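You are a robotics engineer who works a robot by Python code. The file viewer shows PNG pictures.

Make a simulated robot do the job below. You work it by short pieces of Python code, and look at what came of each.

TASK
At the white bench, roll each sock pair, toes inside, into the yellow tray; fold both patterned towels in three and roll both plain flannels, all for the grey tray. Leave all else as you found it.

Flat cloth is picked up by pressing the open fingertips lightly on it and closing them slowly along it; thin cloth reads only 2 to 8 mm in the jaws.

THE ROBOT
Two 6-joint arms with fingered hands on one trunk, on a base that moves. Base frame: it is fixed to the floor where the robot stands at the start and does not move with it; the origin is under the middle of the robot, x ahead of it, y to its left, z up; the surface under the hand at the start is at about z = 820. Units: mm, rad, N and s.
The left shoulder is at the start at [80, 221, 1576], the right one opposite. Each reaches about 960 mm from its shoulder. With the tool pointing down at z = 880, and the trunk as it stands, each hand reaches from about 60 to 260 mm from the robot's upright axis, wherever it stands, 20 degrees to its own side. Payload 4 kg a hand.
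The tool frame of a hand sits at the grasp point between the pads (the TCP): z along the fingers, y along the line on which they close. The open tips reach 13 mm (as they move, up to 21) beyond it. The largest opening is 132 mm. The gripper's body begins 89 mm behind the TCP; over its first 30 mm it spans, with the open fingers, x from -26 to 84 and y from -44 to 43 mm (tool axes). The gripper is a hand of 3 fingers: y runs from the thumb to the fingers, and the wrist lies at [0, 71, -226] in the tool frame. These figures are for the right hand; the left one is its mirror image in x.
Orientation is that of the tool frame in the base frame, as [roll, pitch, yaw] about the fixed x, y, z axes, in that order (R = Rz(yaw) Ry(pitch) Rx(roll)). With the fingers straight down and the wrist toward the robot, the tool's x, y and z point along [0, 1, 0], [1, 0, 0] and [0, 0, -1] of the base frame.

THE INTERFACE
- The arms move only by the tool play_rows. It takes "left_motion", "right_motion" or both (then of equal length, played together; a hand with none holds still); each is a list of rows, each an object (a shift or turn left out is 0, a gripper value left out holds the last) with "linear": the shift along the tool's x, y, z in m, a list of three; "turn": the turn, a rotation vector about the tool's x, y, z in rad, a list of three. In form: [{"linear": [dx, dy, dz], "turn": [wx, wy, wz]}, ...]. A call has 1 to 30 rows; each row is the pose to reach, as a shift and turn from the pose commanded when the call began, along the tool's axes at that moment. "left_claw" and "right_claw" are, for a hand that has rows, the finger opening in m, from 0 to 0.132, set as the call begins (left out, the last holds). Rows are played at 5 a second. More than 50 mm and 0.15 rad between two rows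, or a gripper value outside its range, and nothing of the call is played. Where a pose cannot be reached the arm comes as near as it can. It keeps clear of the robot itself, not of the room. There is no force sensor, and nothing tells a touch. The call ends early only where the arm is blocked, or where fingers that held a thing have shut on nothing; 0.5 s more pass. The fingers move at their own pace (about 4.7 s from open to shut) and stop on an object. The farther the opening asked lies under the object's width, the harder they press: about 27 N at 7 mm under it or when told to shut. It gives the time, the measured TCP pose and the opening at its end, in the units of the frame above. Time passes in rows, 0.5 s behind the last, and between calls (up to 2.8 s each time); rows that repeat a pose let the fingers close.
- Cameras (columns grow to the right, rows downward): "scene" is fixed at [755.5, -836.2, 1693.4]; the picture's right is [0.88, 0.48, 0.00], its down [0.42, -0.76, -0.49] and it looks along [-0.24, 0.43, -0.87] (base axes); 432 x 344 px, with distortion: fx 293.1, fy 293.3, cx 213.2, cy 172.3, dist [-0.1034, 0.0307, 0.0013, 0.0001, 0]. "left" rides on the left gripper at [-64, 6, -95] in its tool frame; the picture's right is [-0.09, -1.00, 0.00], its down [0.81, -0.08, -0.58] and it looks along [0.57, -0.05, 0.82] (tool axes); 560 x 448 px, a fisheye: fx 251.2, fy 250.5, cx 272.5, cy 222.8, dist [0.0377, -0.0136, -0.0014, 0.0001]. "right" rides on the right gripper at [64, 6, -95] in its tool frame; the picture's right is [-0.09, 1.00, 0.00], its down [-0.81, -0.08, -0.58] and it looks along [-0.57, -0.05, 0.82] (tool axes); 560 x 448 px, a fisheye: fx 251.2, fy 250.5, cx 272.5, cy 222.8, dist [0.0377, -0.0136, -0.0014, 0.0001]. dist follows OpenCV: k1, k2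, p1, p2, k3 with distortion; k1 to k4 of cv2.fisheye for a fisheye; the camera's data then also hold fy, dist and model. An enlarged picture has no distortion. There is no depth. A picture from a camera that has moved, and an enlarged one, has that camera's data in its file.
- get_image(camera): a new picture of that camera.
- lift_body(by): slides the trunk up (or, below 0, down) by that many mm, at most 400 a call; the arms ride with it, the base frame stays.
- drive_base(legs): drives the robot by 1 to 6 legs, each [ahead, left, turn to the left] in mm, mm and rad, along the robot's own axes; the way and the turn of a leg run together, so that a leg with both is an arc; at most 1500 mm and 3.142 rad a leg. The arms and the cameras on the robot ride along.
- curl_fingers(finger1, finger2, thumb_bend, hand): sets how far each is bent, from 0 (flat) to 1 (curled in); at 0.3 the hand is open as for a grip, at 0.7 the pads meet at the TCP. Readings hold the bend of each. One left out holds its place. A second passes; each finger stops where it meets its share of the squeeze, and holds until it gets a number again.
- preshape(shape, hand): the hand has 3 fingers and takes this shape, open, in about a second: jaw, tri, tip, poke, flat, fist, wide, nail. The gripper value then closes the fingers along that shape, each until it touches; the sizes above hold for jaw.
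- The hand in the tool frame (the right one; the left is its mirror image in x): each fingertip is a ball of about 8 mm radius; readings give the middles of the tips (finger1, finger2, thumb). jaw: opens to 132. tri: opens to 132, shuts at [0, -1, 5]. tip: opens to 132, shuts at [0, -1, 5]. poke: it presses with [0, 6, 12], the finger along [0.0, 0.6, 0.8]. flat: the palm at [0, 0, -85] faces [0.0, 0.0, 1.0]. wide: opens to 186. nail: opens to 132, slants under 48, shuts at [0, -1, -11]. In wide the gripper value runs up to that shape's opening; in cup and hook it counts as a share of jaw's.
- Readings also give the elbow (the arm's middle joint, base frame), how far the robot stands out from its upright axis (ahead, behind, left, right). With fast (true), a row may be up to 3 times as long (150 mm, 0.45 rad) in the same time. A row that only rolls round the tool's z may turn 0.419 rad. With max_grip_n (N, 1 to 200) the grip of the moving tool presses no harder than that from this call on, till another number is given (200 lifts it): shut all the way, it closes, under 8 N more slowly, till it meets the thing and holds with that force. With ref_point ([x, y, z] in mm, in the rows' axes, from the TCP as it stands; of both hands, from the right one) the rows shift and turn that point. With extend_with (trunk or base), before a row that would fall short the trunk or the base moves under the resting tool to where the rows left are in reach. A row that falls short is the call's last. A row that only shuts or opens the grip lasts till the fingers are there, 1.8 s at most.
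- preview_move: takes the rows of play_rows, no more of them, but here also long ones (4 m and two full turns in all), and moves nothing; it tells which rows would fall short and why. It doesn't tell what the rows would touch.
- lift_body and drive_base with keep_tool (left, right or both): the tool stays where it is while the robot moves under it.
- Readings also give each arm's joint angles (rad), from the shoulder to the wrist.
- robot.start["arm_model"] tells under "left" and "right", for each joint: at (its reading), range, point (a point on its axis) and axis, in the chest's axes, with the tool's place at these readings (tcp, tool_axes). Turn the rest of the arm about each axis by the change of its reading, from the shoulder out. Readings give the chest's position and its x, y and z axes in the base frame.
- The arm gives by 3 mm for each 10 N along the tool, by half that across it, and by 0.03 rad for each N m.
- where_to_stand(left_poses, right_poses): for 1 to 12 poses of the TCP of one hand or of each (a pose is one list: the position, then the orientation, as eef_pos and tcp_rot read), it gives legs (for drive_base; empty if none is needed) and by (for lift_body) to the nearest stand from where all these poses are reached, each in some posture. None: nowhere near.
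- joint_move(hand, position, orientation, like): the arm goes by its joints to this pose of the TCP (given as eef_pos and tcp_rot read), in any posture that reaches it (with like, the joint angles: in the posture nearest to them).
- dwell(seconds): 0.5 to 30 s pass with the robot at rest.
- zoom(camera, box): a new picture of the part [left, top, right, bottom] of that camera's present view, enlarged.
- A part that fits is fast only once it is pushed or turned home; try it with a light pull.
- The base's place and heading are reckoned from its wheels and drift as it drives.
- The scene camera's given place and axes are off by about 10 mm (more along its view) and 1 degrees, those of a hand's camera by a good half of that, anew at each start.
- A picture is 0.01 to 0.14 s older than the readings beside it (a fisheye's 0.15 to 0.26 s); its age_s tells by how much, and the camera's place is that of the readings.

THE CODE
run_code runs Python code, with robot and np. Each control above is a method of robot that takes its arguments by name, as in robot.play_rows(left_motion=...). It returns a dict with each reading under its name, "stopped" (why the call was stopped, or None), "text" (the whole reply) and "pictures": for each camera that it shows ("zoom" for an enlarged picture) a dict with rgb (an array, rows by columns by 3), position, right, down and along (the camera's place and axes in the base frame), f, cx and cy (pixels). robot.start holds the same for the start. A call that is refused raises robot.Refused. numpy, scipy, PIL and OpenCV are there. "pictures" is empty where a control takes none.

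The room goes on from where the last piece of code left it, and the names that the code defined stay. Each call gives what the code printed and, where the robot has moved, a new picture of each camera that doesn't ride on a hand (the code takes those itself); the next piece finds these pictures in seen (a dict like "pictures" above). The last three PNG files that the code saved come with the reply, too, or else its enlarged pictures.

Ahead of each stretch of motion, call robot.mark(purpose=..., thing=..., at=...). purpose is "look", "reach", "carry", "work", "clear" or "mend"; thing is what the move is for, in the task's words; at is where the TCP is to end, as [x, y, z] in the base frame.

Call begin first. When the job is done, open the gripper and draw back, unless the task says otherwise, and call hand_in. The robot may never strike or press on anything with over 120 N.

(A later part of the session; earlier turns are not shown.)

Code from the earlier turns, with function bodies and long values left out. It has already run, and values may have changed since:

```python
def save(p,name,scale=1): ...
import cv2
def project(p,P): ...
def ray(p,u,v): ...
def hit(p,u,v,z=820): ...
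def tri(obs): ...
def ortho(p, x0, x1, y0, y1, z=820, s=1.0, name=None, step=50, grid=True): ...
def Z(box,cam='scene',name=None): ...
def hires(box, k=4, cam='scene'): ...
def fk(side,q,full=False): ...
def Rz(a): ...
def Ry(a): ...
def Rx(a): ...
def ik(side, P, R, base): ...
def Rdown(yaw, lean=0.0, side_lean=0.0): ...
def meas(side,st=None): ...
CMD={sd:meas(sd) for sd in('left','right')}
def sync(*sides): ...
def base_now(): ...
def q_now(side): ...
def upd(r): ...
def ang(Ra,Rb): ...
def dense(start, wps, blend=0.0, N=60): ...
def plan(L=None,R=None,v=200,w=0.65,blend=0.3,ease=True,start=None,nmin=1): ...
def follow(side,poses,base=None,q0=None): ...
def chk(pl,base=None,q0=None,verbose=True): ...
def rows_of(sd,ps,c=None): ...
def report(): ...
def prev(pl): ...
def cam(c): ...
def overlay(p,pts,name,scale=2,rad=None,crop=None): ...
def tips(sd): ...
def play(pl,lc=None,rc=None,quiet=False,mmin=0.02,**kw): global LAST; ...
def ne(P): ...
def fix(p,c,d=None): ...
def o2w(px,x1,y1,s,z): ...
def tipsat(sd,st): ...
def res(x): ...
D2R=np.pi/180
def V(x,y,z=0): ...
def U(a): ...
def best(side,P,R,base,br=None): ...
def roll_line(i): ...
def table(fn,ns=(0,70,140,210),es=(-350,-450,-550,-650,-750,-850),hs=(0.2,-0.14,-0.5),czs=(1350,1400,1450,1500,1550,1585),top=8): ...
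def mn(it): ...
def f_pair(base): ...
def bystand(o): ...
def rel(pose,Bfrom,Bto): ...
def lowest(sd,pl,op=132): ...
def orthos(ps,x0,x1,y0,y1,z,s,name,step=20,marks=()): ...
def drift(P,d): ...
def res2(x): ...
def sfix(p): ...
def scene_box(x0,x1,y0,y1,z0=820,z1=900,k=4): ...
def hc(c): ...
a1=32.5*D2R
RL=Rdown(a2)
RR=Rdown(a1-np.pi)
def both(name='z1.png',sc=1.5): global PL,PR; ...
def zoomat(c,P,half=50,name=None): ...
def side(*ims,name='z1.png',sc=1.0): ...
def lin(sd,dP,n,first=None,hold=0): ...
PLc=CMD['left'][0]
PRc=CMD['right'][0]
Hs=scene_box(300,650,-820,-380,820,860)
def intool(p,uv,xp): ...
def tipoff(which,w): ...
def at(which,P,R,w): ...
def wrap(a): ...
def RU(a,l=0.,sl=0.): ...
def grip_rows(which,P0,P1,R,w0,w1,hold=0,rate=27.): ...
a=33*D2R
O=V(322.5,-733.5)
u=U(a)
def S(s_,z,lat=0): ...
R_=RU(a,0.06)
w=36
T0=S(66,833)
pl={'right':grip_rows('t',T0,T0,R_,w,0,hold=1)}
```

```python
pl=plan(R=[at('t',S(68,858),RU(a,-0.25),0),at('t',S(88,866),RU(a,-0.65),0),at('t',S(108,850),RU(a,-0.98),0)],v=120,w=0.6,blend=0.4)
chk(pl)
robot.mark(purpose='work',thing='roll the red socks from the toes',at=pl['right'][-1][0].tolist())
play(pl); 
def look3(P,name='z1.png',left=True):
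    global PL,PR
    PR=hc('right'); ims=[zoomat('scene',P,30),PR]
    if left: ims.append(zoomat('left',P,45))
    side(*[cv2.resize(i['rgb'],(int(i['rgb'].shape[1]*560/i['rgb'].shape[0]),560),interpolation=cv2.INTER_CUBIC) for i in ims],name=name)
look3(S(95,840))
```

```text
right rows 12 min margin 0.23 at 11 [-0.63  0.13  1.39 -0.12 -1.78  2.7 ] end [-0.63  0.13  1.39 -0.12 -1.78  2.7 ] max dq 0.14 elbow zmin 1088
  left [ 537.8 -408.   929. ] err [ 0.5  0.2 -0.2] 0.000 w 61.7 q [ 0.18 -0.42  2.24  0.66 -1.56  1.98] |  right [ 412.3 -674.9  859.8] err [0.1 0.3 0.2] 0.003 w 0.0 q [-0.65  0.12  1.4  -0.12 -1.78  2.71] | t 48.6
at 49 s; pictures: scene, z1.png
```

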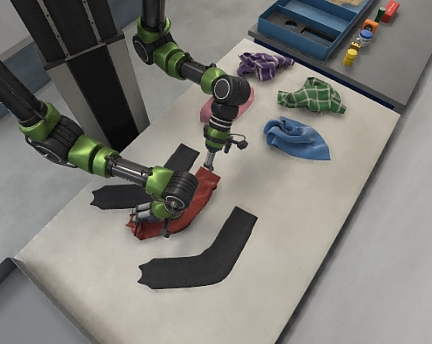

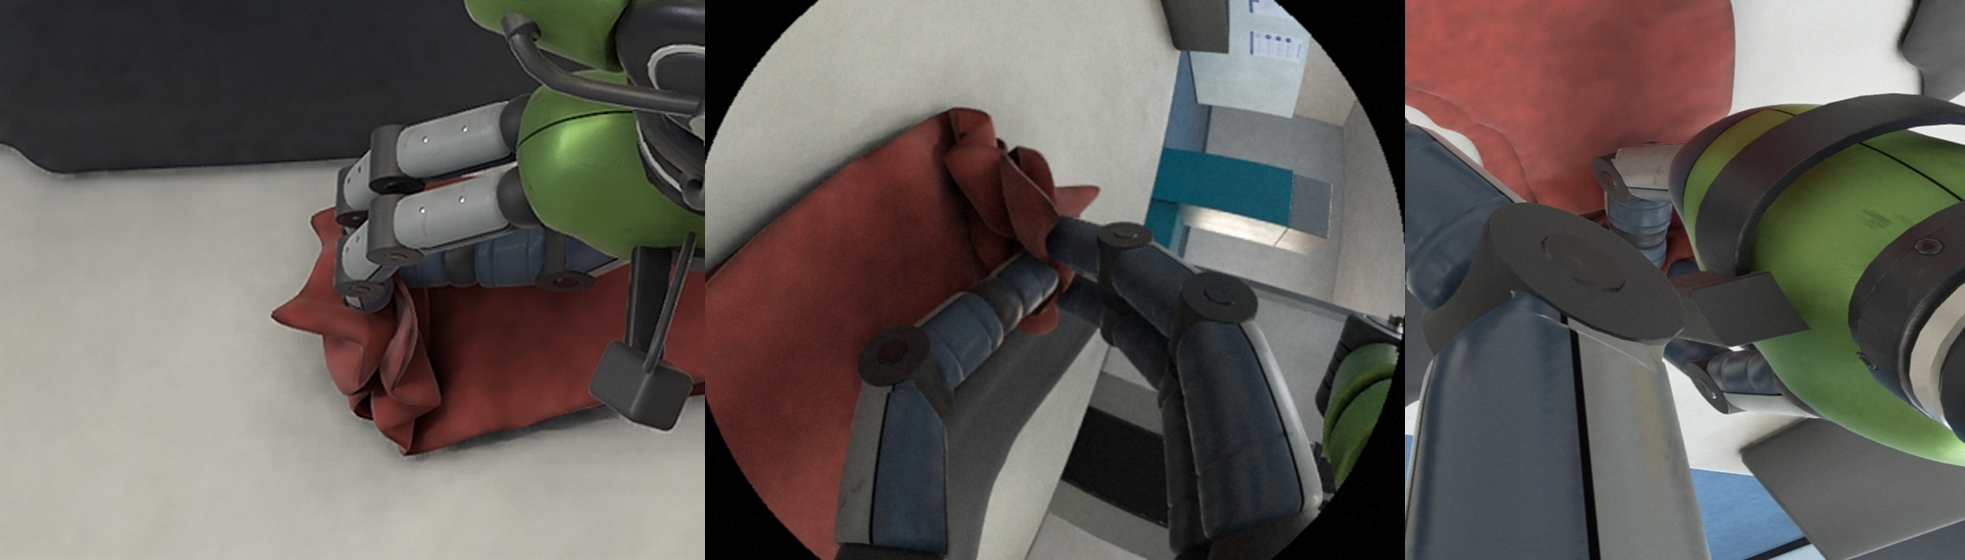

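```python
def upright(p,P,half=70,px=600,name=None):
    # virtual upright pinhole view of p aimed at P, half = half-width in mm at P
    P=np.array(P,float); d=P-p['position']; dist=np.linalg.norm(d); d/=dist
    r=np.cross(d,[0,0,1.]); r/=np.linalg.norm(r); dn=np.cross(d,r)
    g=(np.arange(px)-px/2+.5)/(px/2)*half; A,B=np.meshgrid(g,g)
    uv=project(p,P+A[...,None]*r+B[...,None]*dn).astype(np.float32)
    im=cv2.remap(p['rgb'],uv[...,0],uv[...,1],cv2.INTER_CUBIC)
    return dict(rgb=im,position=p['position'],right=r,down=dn,along=d,f=px/2/half*dist,cx=px/2-.5,cy=px/2-.5)
def zfix(z,c):
    if c=='scene': return sfix(z)
    # zoomed hand pictures may be re-aimed: apply the mount correction in the base frame
    p=cam(c); q=fix(p,c); A=np.array([p['right'],p['down'],p['along']]).T; B=np.array([q['right'],q['down'],q['along']]).T; M=B@np.linalg.inv(A)
    o=dict(z); o['position']=q['position']
    for k in('right','down','along'): o[k]=M@z[k]
    return o
def view(c,P,half=70,px=600):
    P=np.array(P,float)
    if c=='scene':
        src=scene_box(P[0]-half*1.1,P[0]+half*1.1,P[1]-half*1.1,P[1]+half*1.1,P[2],P[2]+1,k=6 if half<110 else 4)
    else:
        p=hc(c); hp=half/np.linalg.norm(P-p['position'])*251
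        src=zfix(zoomat(c,P,max(40,hp*1.15)),c) if hp<110 else p
    return upright(src,P,half,px)
def gam(im,g): return (255*(im/255.)**g).astype(np.uint8)
def look3(P,name='z1.png',cs=('scene','right','left'),half=70,g=1.0):
    global VW
    VW={c:view(c,P,half) for c in cs}; side(*[gam(VW[c]['rgb'],g) for c in cs],name=name)
look3(S(105,845))
Hs=scene_box(300,650,-820,-380,820,860); ortho(Hs,280,650,-830,-380,z=826,s=2.2,name='o1.png')
```

```text
at 49 s; pictures: z1.png, o1.png
```

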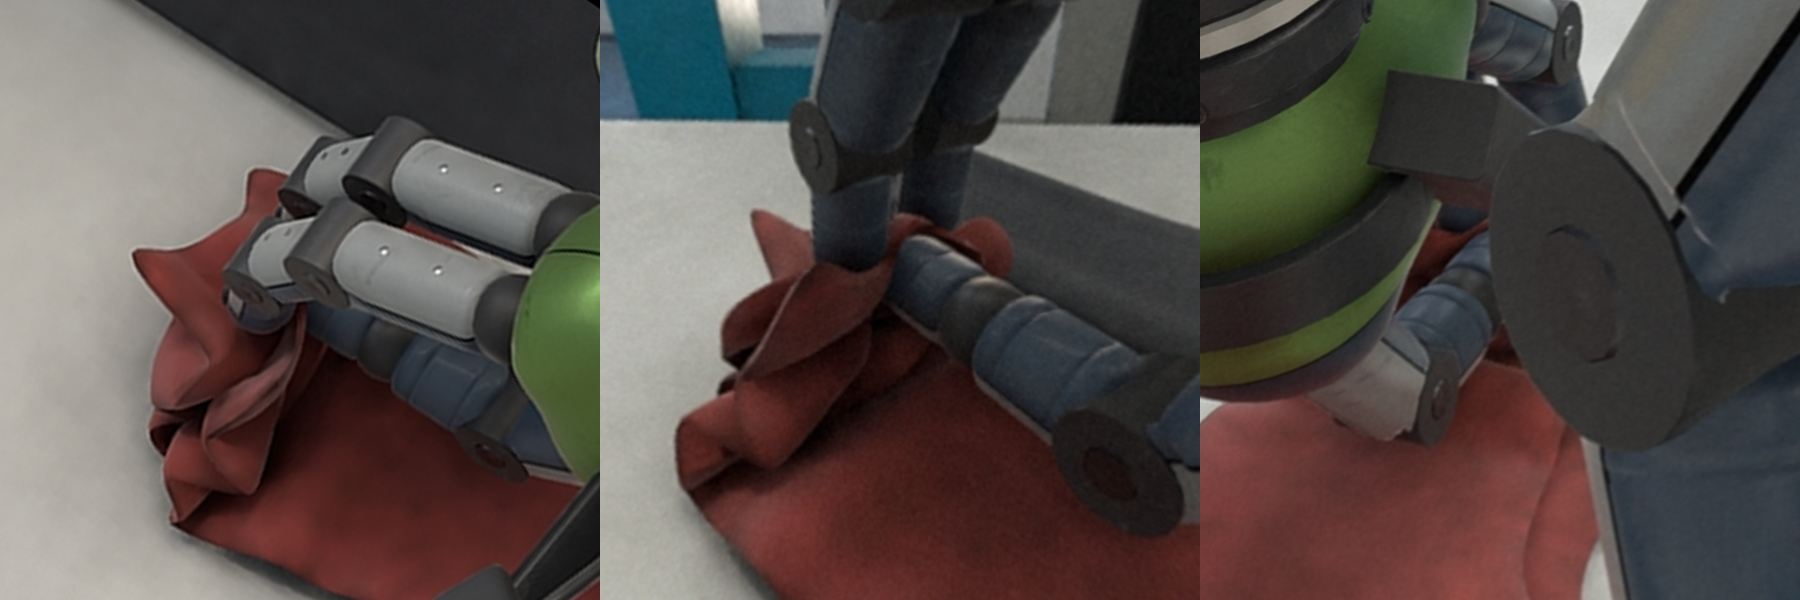

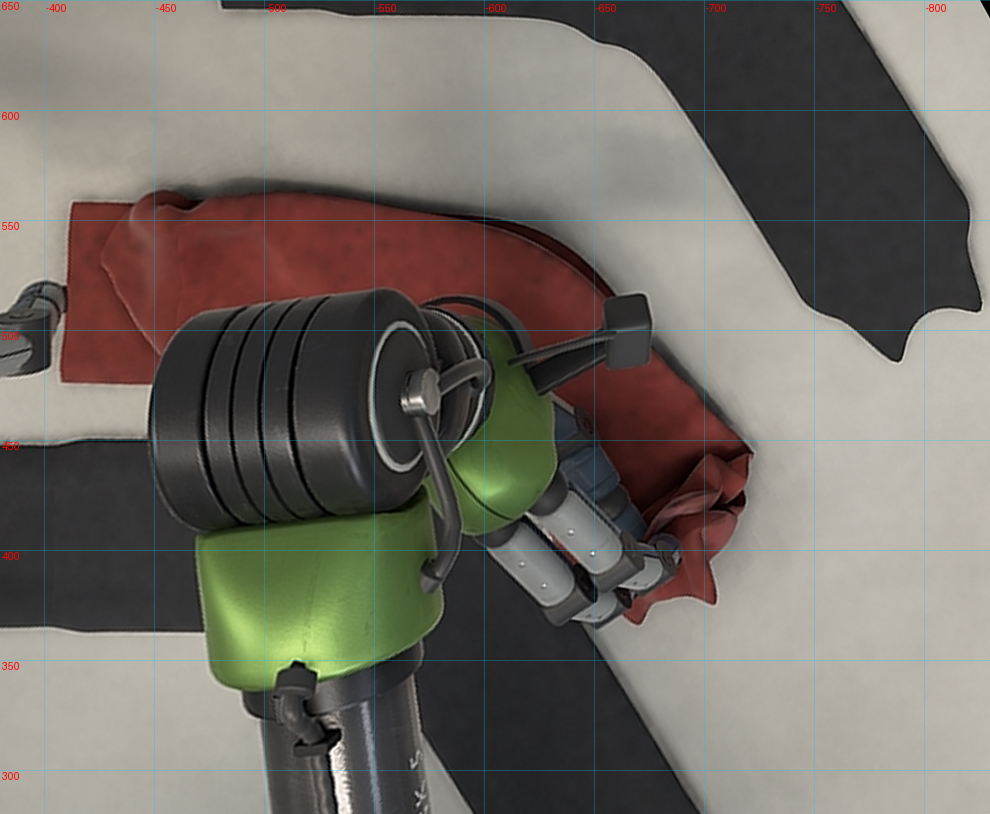

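```python
Rf=RU(a,-0.98)
pl=plan(R=[at('t',S(135,844),Rf,0)],v=70); play(pl,quiet=True)
pl={'right':grip_rows('t',S(135,844),S(135,844),Rf,0,22)}
play(pl,rc=22)
pl=plan(R=[at('t',S(165,850),Rf,22),at('t',S(170,885),RU(a,-0.6),22)],v=120,w=0.65); chk(pl)
play(pl)
look3(S(120,840))
```

```text
left [ 538.  -408.   928.9] err [ 0.7  0.2 -0.3] 0.000 w 61.7 q [ 0.18 -0.42  2.24  0.66 -1.56  1.98] |  right [ 429.8 -663.6  862.1] err [ 0.1  0.3 -0.6] 0.003 w 23.3 q [-0.66  0.18  1.34 -0.12 -1.78  2.73] | t 51.5
right rows 7 min margin 0.23 at 0 [-0.66  0.19  1.33 -0.11 -1.78  2.72] end [-0.6   0.05  1.73  0.04 -1.69  2.68] max dq 0.16 elbow zmin 1092
  left [ 538.1 -408.1  928.9] err [ 0.8  0.1 -0.3] 0.000 w 61.7 q [ 0.18 -0.42  2.24  0.66 -1.56  1.98] |  right [ 453.4 -648.2  899.5] err [-0.3  0.1 -0.2] 0.007 w 23.3 q [-0.62  0.05  1.73  0.04 -1.69  2.7 ] | t 53.2
at 53 s; pictures: scene, z1.png
```

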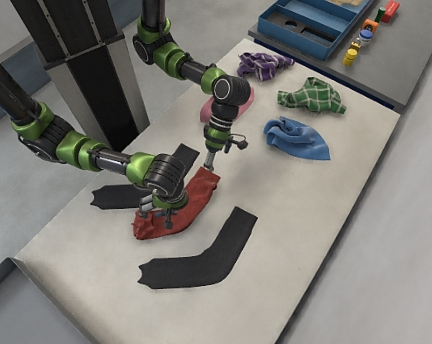

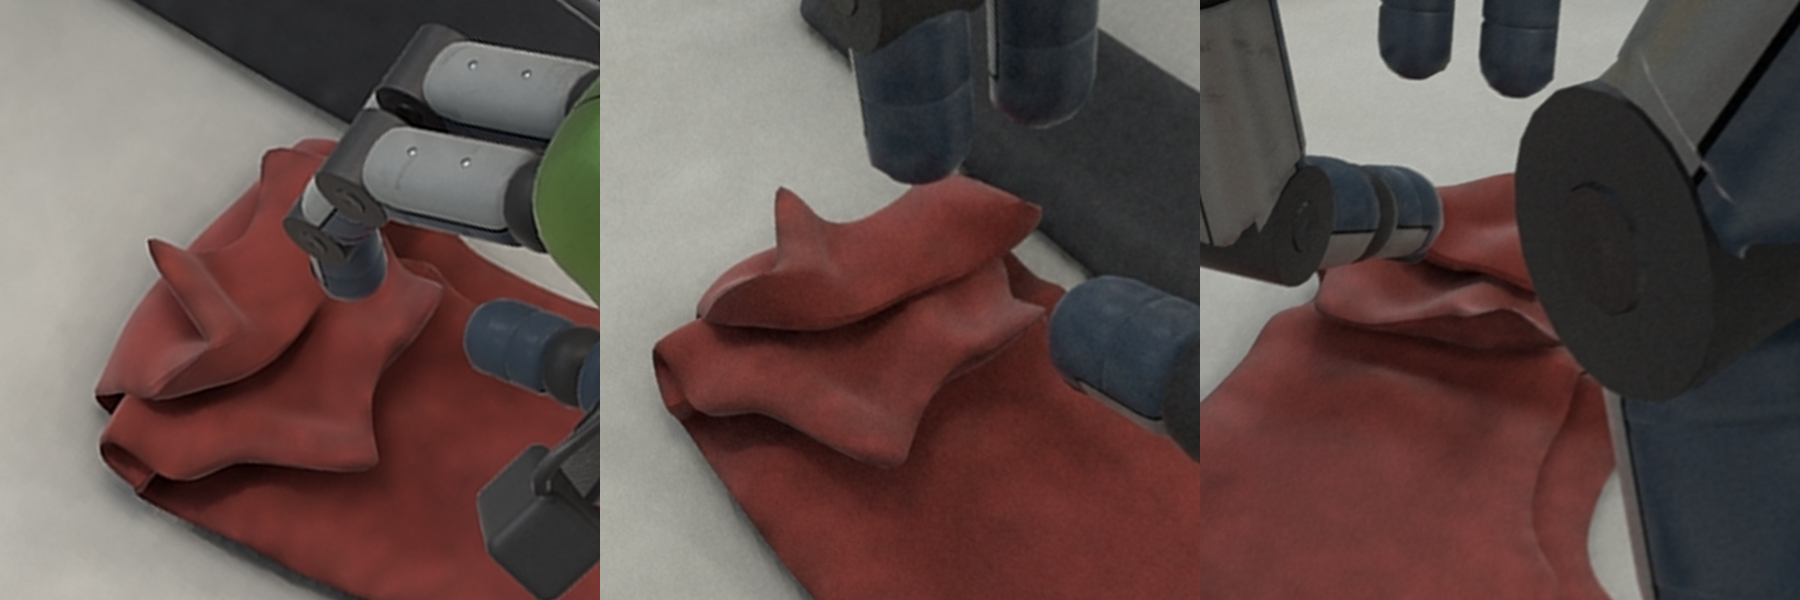

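```python
def sl(P): d=P-O; return np.array([d@u,d@U(a+np.pi/2),P[2]]).round()
def tv(**kw):
    off={'scene':0,'right':600,'left':1200}
    X,e=tri([(VW[c],uv[0]%600,uv[1]) for c,uv in kw.items()]); print(X.round(),'s,lat,z',sl(X),np.round(e,1)); return X
tv(scene=(150,239),right=(781,188)); tv(scene=(375,462),right=(898,465)); tv(scene=(442,288),right=(1044,310)); tv(scene=(100,442),right=(655,350)); tv(scene=(140,492),right=(680,415));tv(scene=(97,392),right=(697,312))
Hs=scene_box(340,560,-760,-560,820,860,k=6); ortho(Hs,340,560,-760,-540,z=835,s=4,name='o1.png',step=20)
```

```text
[ 401. -696.  855.] s,lat,z [ 86. -11. 855.] [0.4 0.4]
[ 470. -671.  850.] s,lat,z [158. -28. 850.] [1. 1.]
[ 442. -641.  860.] s,lat,z [151.  13. 860.] [0.3 0.3]
[ 435. -724.  838.] s,lat,z [100. -53. 838.] [1. 1.]
[ 446. -719.  827.] s,lat,z [111. -55. 827.] [1.2 1.2]
[ 420. -718.  831.] s,lat,z [ 90. -41. 831.] [1.6 1.6]
at 53 s; pictures: o1.png
```

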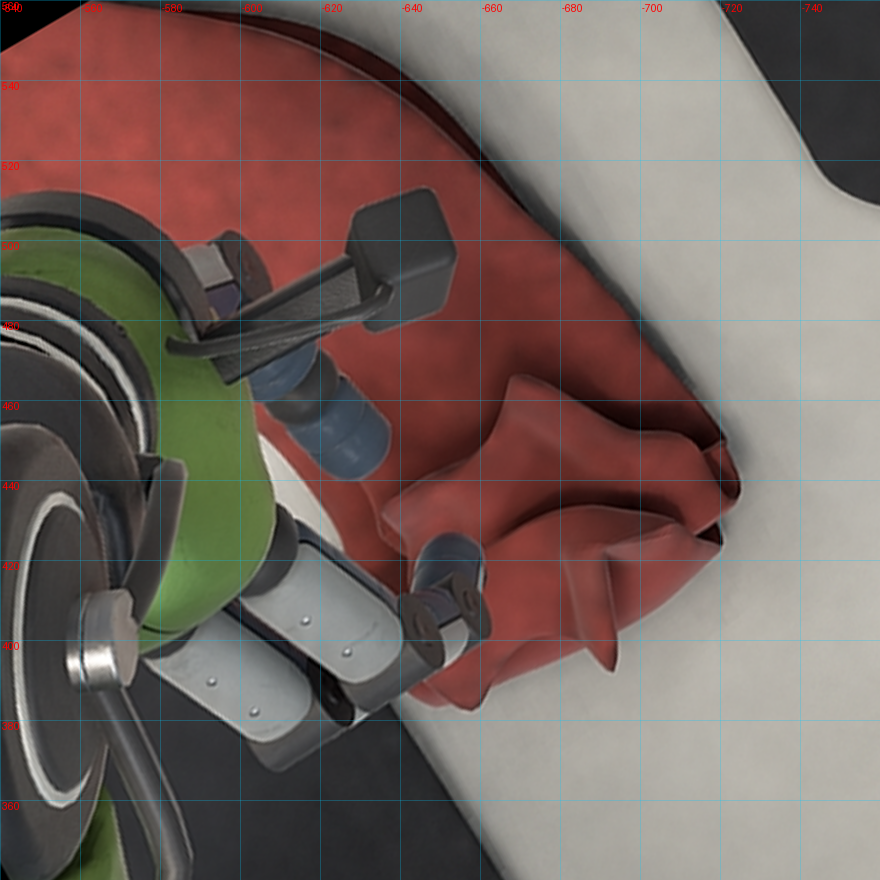

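```python
a=31*D2R
R_=RU(a,0.35); F0=S(73,829.3,-3)
pl=plan(R=[at('f',S(85,885,-3),RU(a,0.0),70),at('f',F0+V(0,0,25)-u*4,R_,85),at('f',F0,R_,85)],v=150,w=0.7); chk(pl)
robot.mark(purpose='work',thing='roll the red socks from the toes',at=pl['right'][-1][0].tolist())
play(pl,rc=85); print([sl(t) for t in tips('right')])
look3(S(115,840),'z0.png',cs=('scene','right'))
pl={'right':grip_rows('f',F0,F0+u*12,R_,85,12,hold=1)}
play(pl,rc=12); print([sl(t) for t in tips('right')])
look3(S(110,840))
```

```text
right rows 10 min margin 0.32 at 0 [-0.59  0.03  1.76  0.06 -1.67  2.68] end [-0.03 -0.45  1.93  1.02 -1.03  1.79] max dq 0.23 elbow zmin 1088
  left [ 537.5 -408.3  929.2] err [ 0.2 -0.1  0. ] 0.000 w 61.7 q [ 0.18 -0.42  2.24  0.66 -1.56  1.98] |  right [ 424.3 -673.   851.3] err [-0.2 -0.2 -0. ] 0.009 w 85.0 q [-0.05 -0.46  1.93  1.01 -1.01  1.79] | t 55.7
[array([ 73., -13., 830.]), array([ 73.,  11., 829.]), array([169.,  -0., 865.])]
  left [ 537.4 -408.1  929.2] err [0.1 0.1 0. ] 0.000 w 61.7 q [ 0.18 -0.42  2.24  0.66 -1.56  1.98] |  right [ 404.7 -683.9  839.1] err [-0.4 -0.   0.3] 0.008 w 8.4 q [ 0.04 -0.48  1.91  1.05 -1.06  1.69] | t 59.1
[array([ 86., -12., 829.]), array([ 88.,  12., 831.]), array([109.,   0., 840.])]
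at 59 s; pictures: scene, z0.png, z1.png
```

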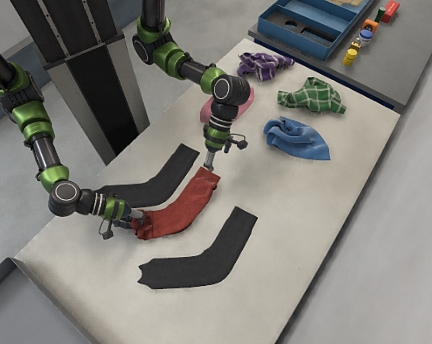

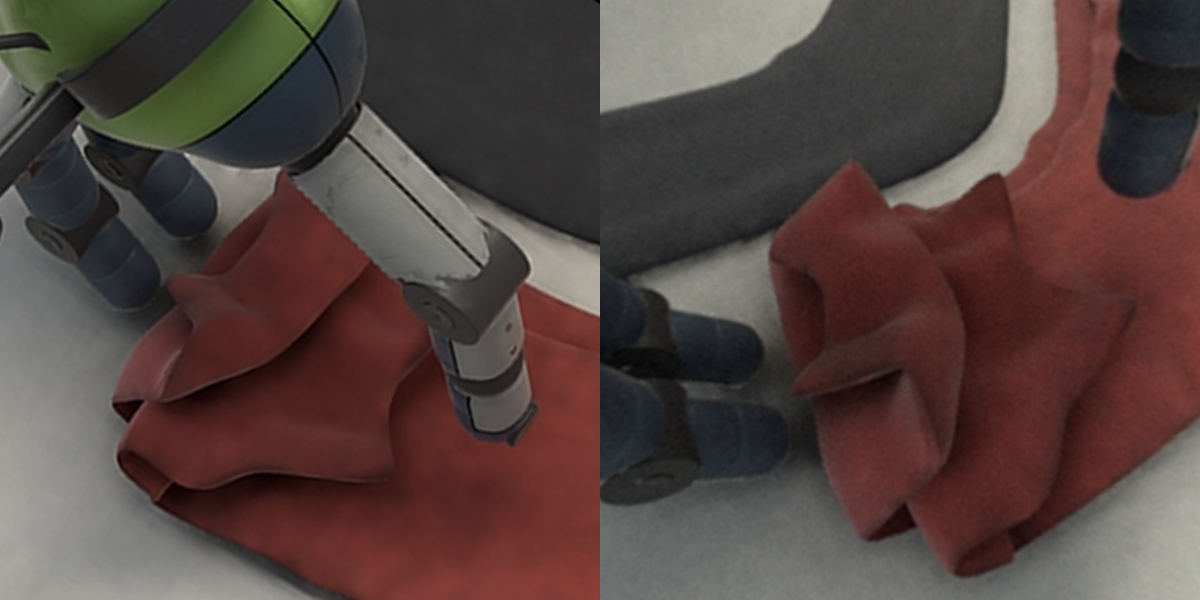

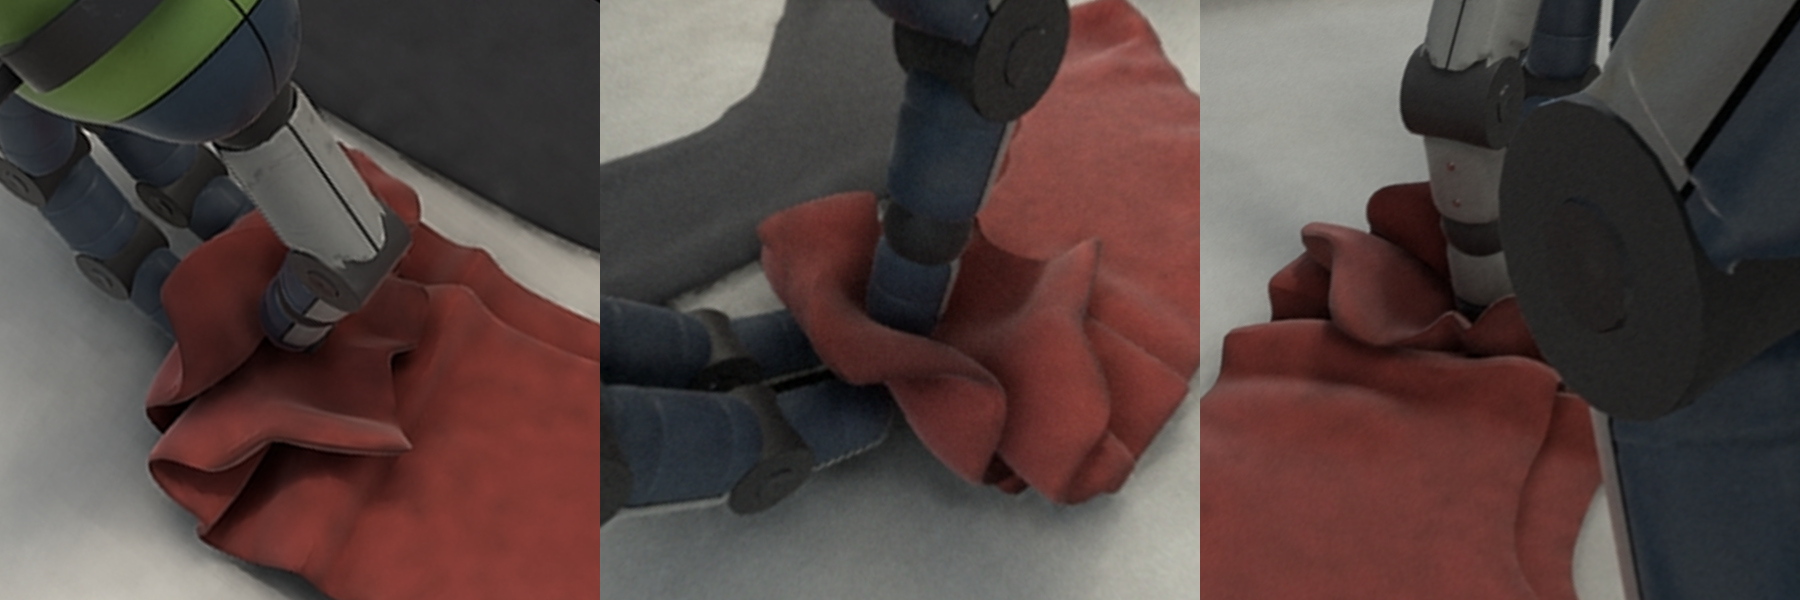

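```python
w=12; Rf=RU(a,-1.05)
pl=plan(R=[at('t',S(112,852),RU(a,0.0),w),at('t',S(124,856),RU(a,-0.55),w),at('t',S(142,848),Rf,w)],v=120,w=0.65,blend=0.4)
chk(pl); play(pl)
look3(S(130,845))
```

```text
right rows 14 min margin 0.22 at 13 [-0.66  0.26  1.2  -0.13 -1.79  2.76] end [-0.66  0.26  1.2  -0.13 -1.79  2.76] max dq 0.19 elbow zmin 1088
  left [ 538.  -407.9  928.9] err [ 0.7  0.3 -0.3] 0.000 w 61.7 q [ 0.18 -0.42  2.24  0.66 -1.56  1.98] |  right [ 439.2 -657.9  862.8] err [ 0.4 -0.  -0. ] 0.004 w 8.4 q [-0.67  0.25  1.21 -0.13 -1.79  2.78] | t 62.8
at 63 s; pictures: scene, z1.png
```

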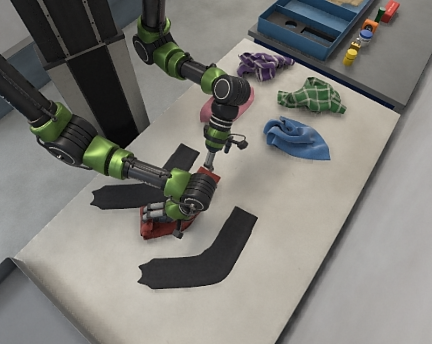

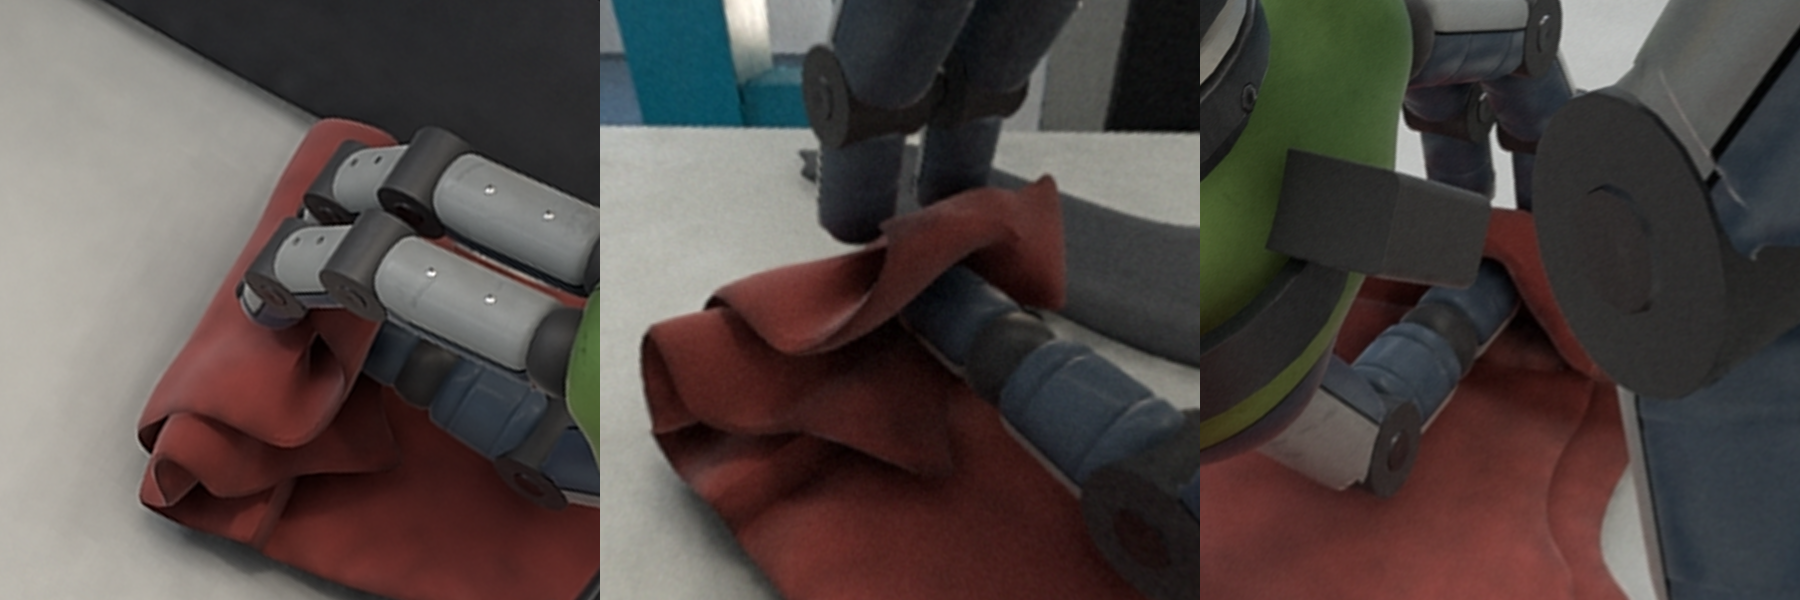

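```python
pl=plan(R=[at('t',S(136,870),RU(a,-1.15),w),at('t',S(150,858),RU(a,-1.15),w),at('t',S(163,846),RU(a,-1.05),w)],v=60,w=0.5,blend=0.4)
chk(pl); play(pl)
look3(S(145,845))
```

```text
right rows 7 min margin 0.14 at 2 [-0.67  0.29  1.16 -0.16 -1.87  2.77] end [-0.68  0.32  1.11 -0.12 -1.76  2.79] max dq 0.07 elbow zmin 1112
  left [ 538.2 -407.8  928.8] err [ 0.9  0.4 -0.4] 0.000 w 61.7 q [ 0.18 -0.42  2.24  0.66 -1.56  1.98] |  right [ 456.5 -646.7  860.2] err [ 0.1 -0.3 -0.6] 0.005 w 8.4 q [-0.69  0.32  1.11 -0.12 -1.76  2.79] | t 64.8
at 65 s; pictures: scene, z1.png
```

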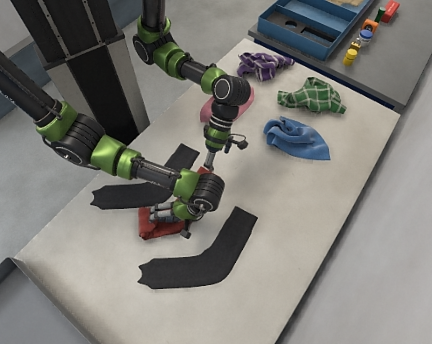

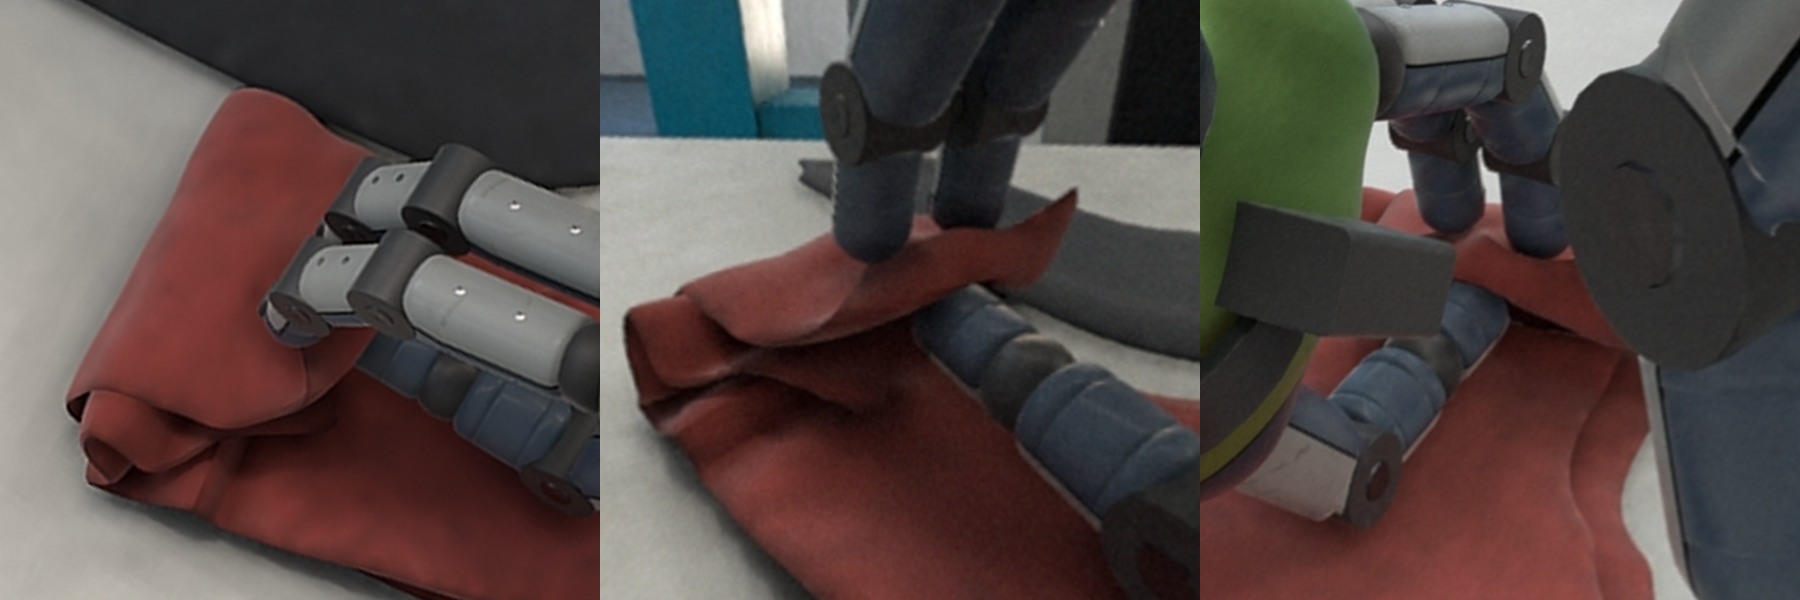

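```python
Rf=RU(a,-1.05)
pl=plan(R=[at('t',S(190,847),Rf,22),at('t',S(190,880),RU(a,-0.75),30),at('f',S(120,895,-3),RU(a,-0.1),40),at('f',S(88,868,-3),RU(a,0.45),44)],v=130,w=0.7); chk(pl)
play(pl,rc=44)
look3(S(140,840))
```

```text
right rows 14 min margin 0.20 at 1 [-0.69  0.37  1.05 -0.11 -1.75  2.8 ] end [ 0.07 -0.5   2.01  1.13 -1.12  1.71] max dq 0.24 elbow zmin 1088
  left [ 537.4 -408.2  929.2] err [0.1 0.  0. ] 0.000 w 61.7 q [ 0.18 -0.42  2.24  0.66 -1.56  1.98] |  right [ 418.6 -675.7  886.1] err [-0.5 -0.3  0.5] 0.004 w 42.2 q [ 0.06 -0.5   2.01  1.13 -1.1   1.72] | t 68.2
at 68 s; pictures: scene, z1.png
```

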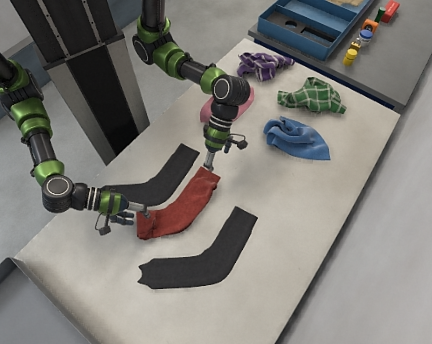

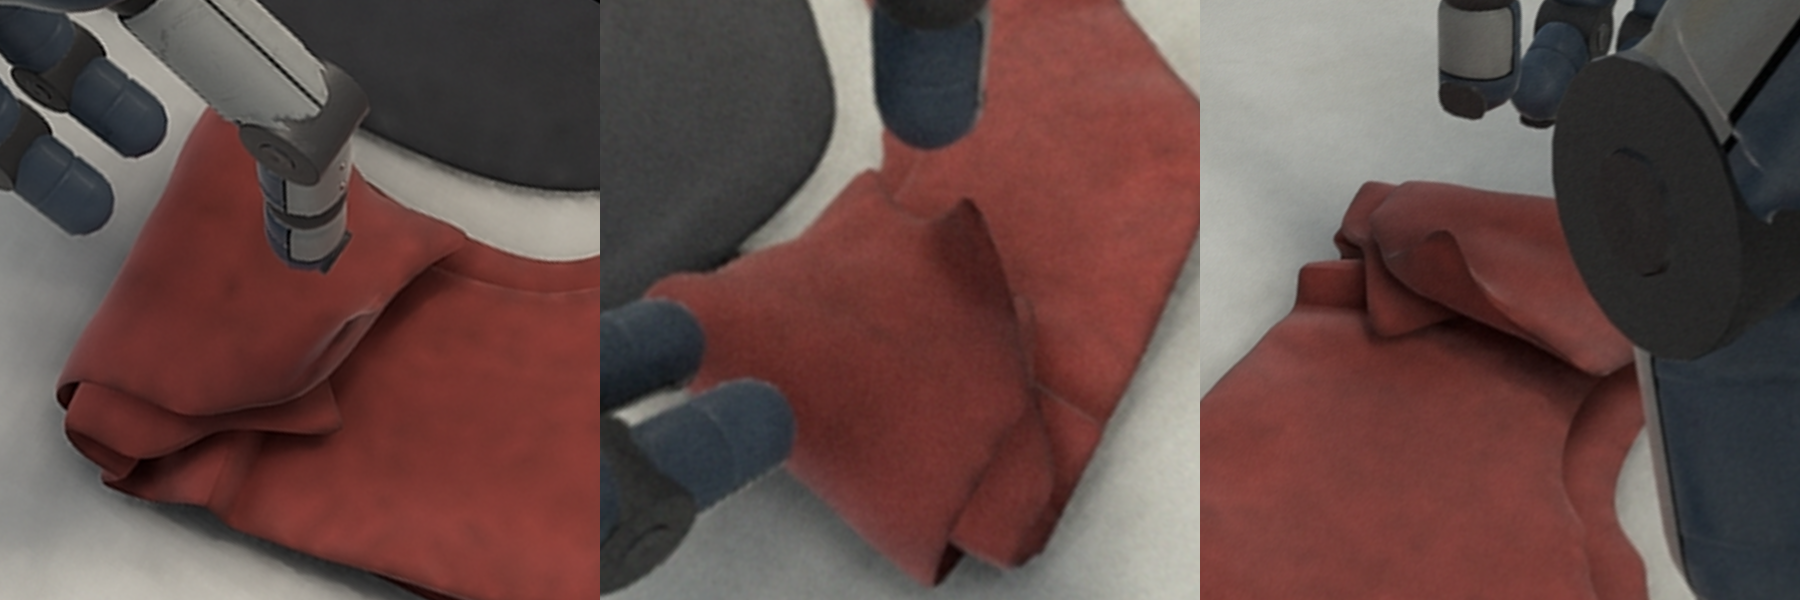

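```python
tv(scene=(60,392),right=(935,585)); tv(scene=(465,237),right=(868,172)); tv(scene=(340,430),right=(1052,500),left=(1385,335)); tv(right=(966,198),left=(1447,232))
def top(x0,x1,y0,y1,z=835,s=4,name='o1.png',k=6,step=20,g=1.0):
    global Hs
    Hs=scene_box(x0,x1,y0,y1,820,860,k=k); 
    if g!=1: Hs['rgb']=gam(Hs['rgb'],g)
    ortho(Hs,x0,x1,y0,y1,z=z,s=s,name=name,step=step)
top(340,580,-760,-520,z=838)
```

```text
[ 431. -716.  827.] s,lat,z [100. -41. 827.] [0.7 0.7]
[ 443. -615.  841.] s,lat,z [166.  39. 841.] [0.7 0.7]
[ 463. -682.  820.] s,lat,z [146. -28. 820.] [21.9 22.3  6.1]
[ 456. -653.  865.] s,lat,z [156.   0. 865.] [0.2 0.2]
at 68 s; pictures: o1.png
```

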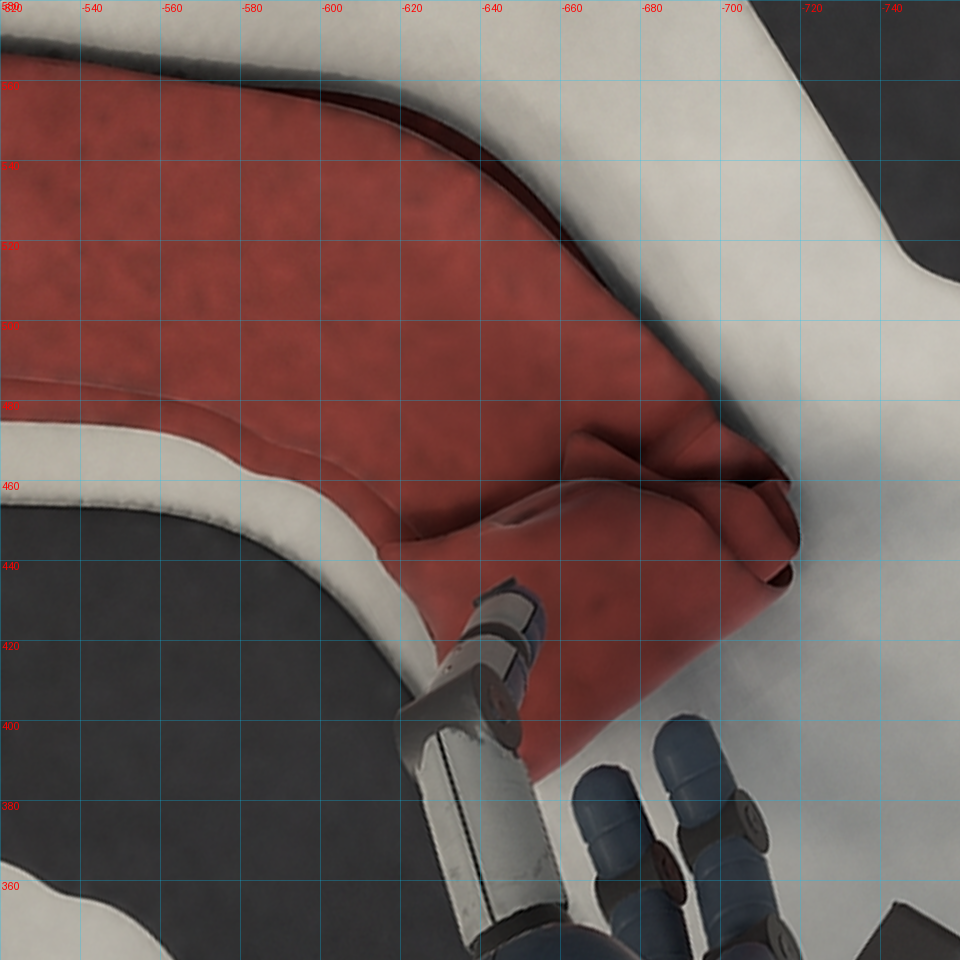

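```python
def frame(o,a_):
    global O,a,u
    O=V(o[0],o[1]); a=a_; u=U(a)
frame((407,-682),38*D2R)
R_=RU(a,0.5); F0=S(-13,829.3)
pl=plan(R=[at('f',F0+V(0,0,15)-u*5,R_,42),at('f',F0,R_,42)],v=100,w=0.7); play(pl,quiet=True)
pl={'right':grip_rows('f',F0,F0+u*17+V(0,0,0.5),R_,42,0,hold=1)}
play(pl,rc=0); print([sl(t) for t in tips('right')])
look3(S(25,840),'z0.png')
def arc(s0,z0,r,l0,l1,zend,a0=None,a1_=None,n=6,rz=None):
    W=[]
    for t in np.linspace(0,1,n+1)[1:]:
        th=np.pi*t; W.append(at('c',S(s0+r*(1-np.cos(th)),z0+(zend-z0)*t+(rz or r)*np.sin(th)),RU(a,l0+(l1-l0)*t),0))
    return W
W=arc(12,834,41,0.5,-0.95,848,rz=36)
pl=plan(R=W[:3],v=110,w=0.65,blend=0.4); chk(pl); play(pl)
look3(S(50,850))
```

```text
left [ 537.4 -408.1  929.2] err [0.1 0.1 0. ] 0.000 w 61.7 q [ 0.18 -0.42  2.24  0.66 -1.56  1.98] |  right [ 412.9 -676.7  838.6] err [-0.9 -0.   0.6] 0.009 w 0.0 q [ 0.15 -0.44  1.81  1.24 -1.25  1.47] | t 71.7
[array([  5., -11., 829.]), array([  5.,  12., 830.]), array([ 21.,  -0., 840.])]
right rows 9 min margin 0.54 at 8 [-0.48 -0.16  1.93  0.29 -1.4   2.47] end [-0.48 -0.16  1.93  0.29 -1.4   2.47] max dq 0.19 elbow zmin 1088
  left [ 537.8 -408.2  929. ] err [ 0.5  0.  -0.2] 0.000 w 61.7 q [ 0.18 -0.42  2.24  0.66 -1.56  1.98] |  right [ 449.  -649.2  881.8] err [-0.6 -0.5 -0.1] 0.005 w 0.0 q [-0.49 -0.17  1.94  0.28 -1.39  2.48] | t 75.8
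at 77 s; pictures: scene, z0.png, z1.png
```

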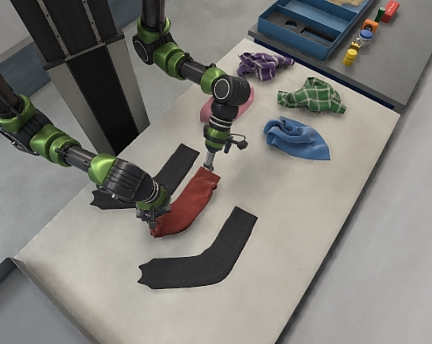

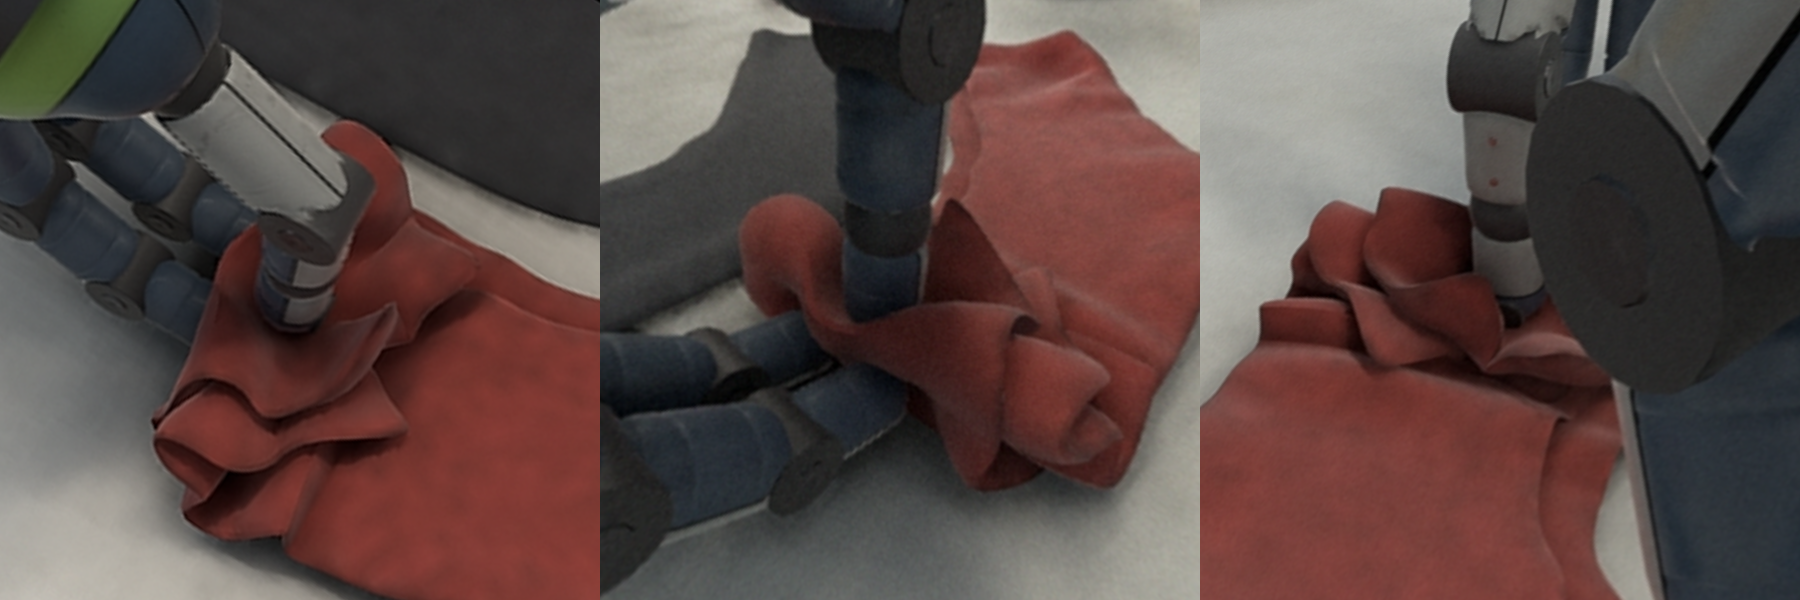

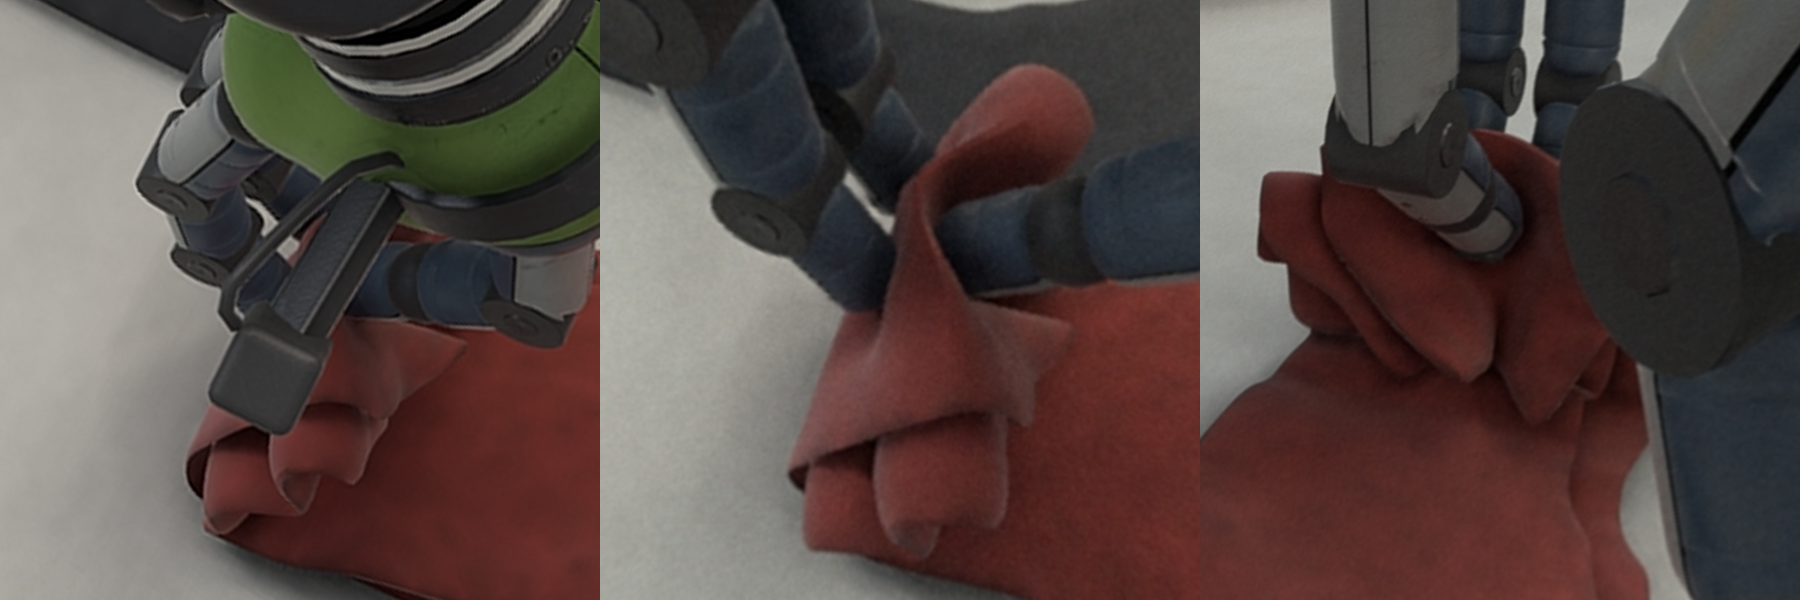

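```python
W=[at('c',S(58,875),RU(a,-0.9),0),at('c',S(72,862),RU(a,-1.05),0),at('c',S(92,851),RU(a,-1.02),0)]
pl=plan(R=W,v=70,w=0.6,blend=0.4); chk(pl); play(pl)
look3(S(65,845))
```

```text
right rows 12 min margin 0.24 at 7 [-0.71  0.25  1.28 -0.11 -1.77  2.69] end [-0.75  0.39  1.   -0.13 -1.68  2.74] max dq 0.17 elbow zmin 1088
  left [ 538.1 -407.7  928.9] err [ 0.8  0.5 -0.3] 0.000 w 61.7 q [ 0.18 -0.42  2.24  0.66 -1.56  1.98] |  right [ 482.3 -622.8  853.8] err [-0.6 -0.1  0.2] 0.005 w 0.0 q [-0.76  0.38  1.01 -0.13 -1.69  2.75] | t 79.9
at 80 s; pictures: scene, z1.png
```

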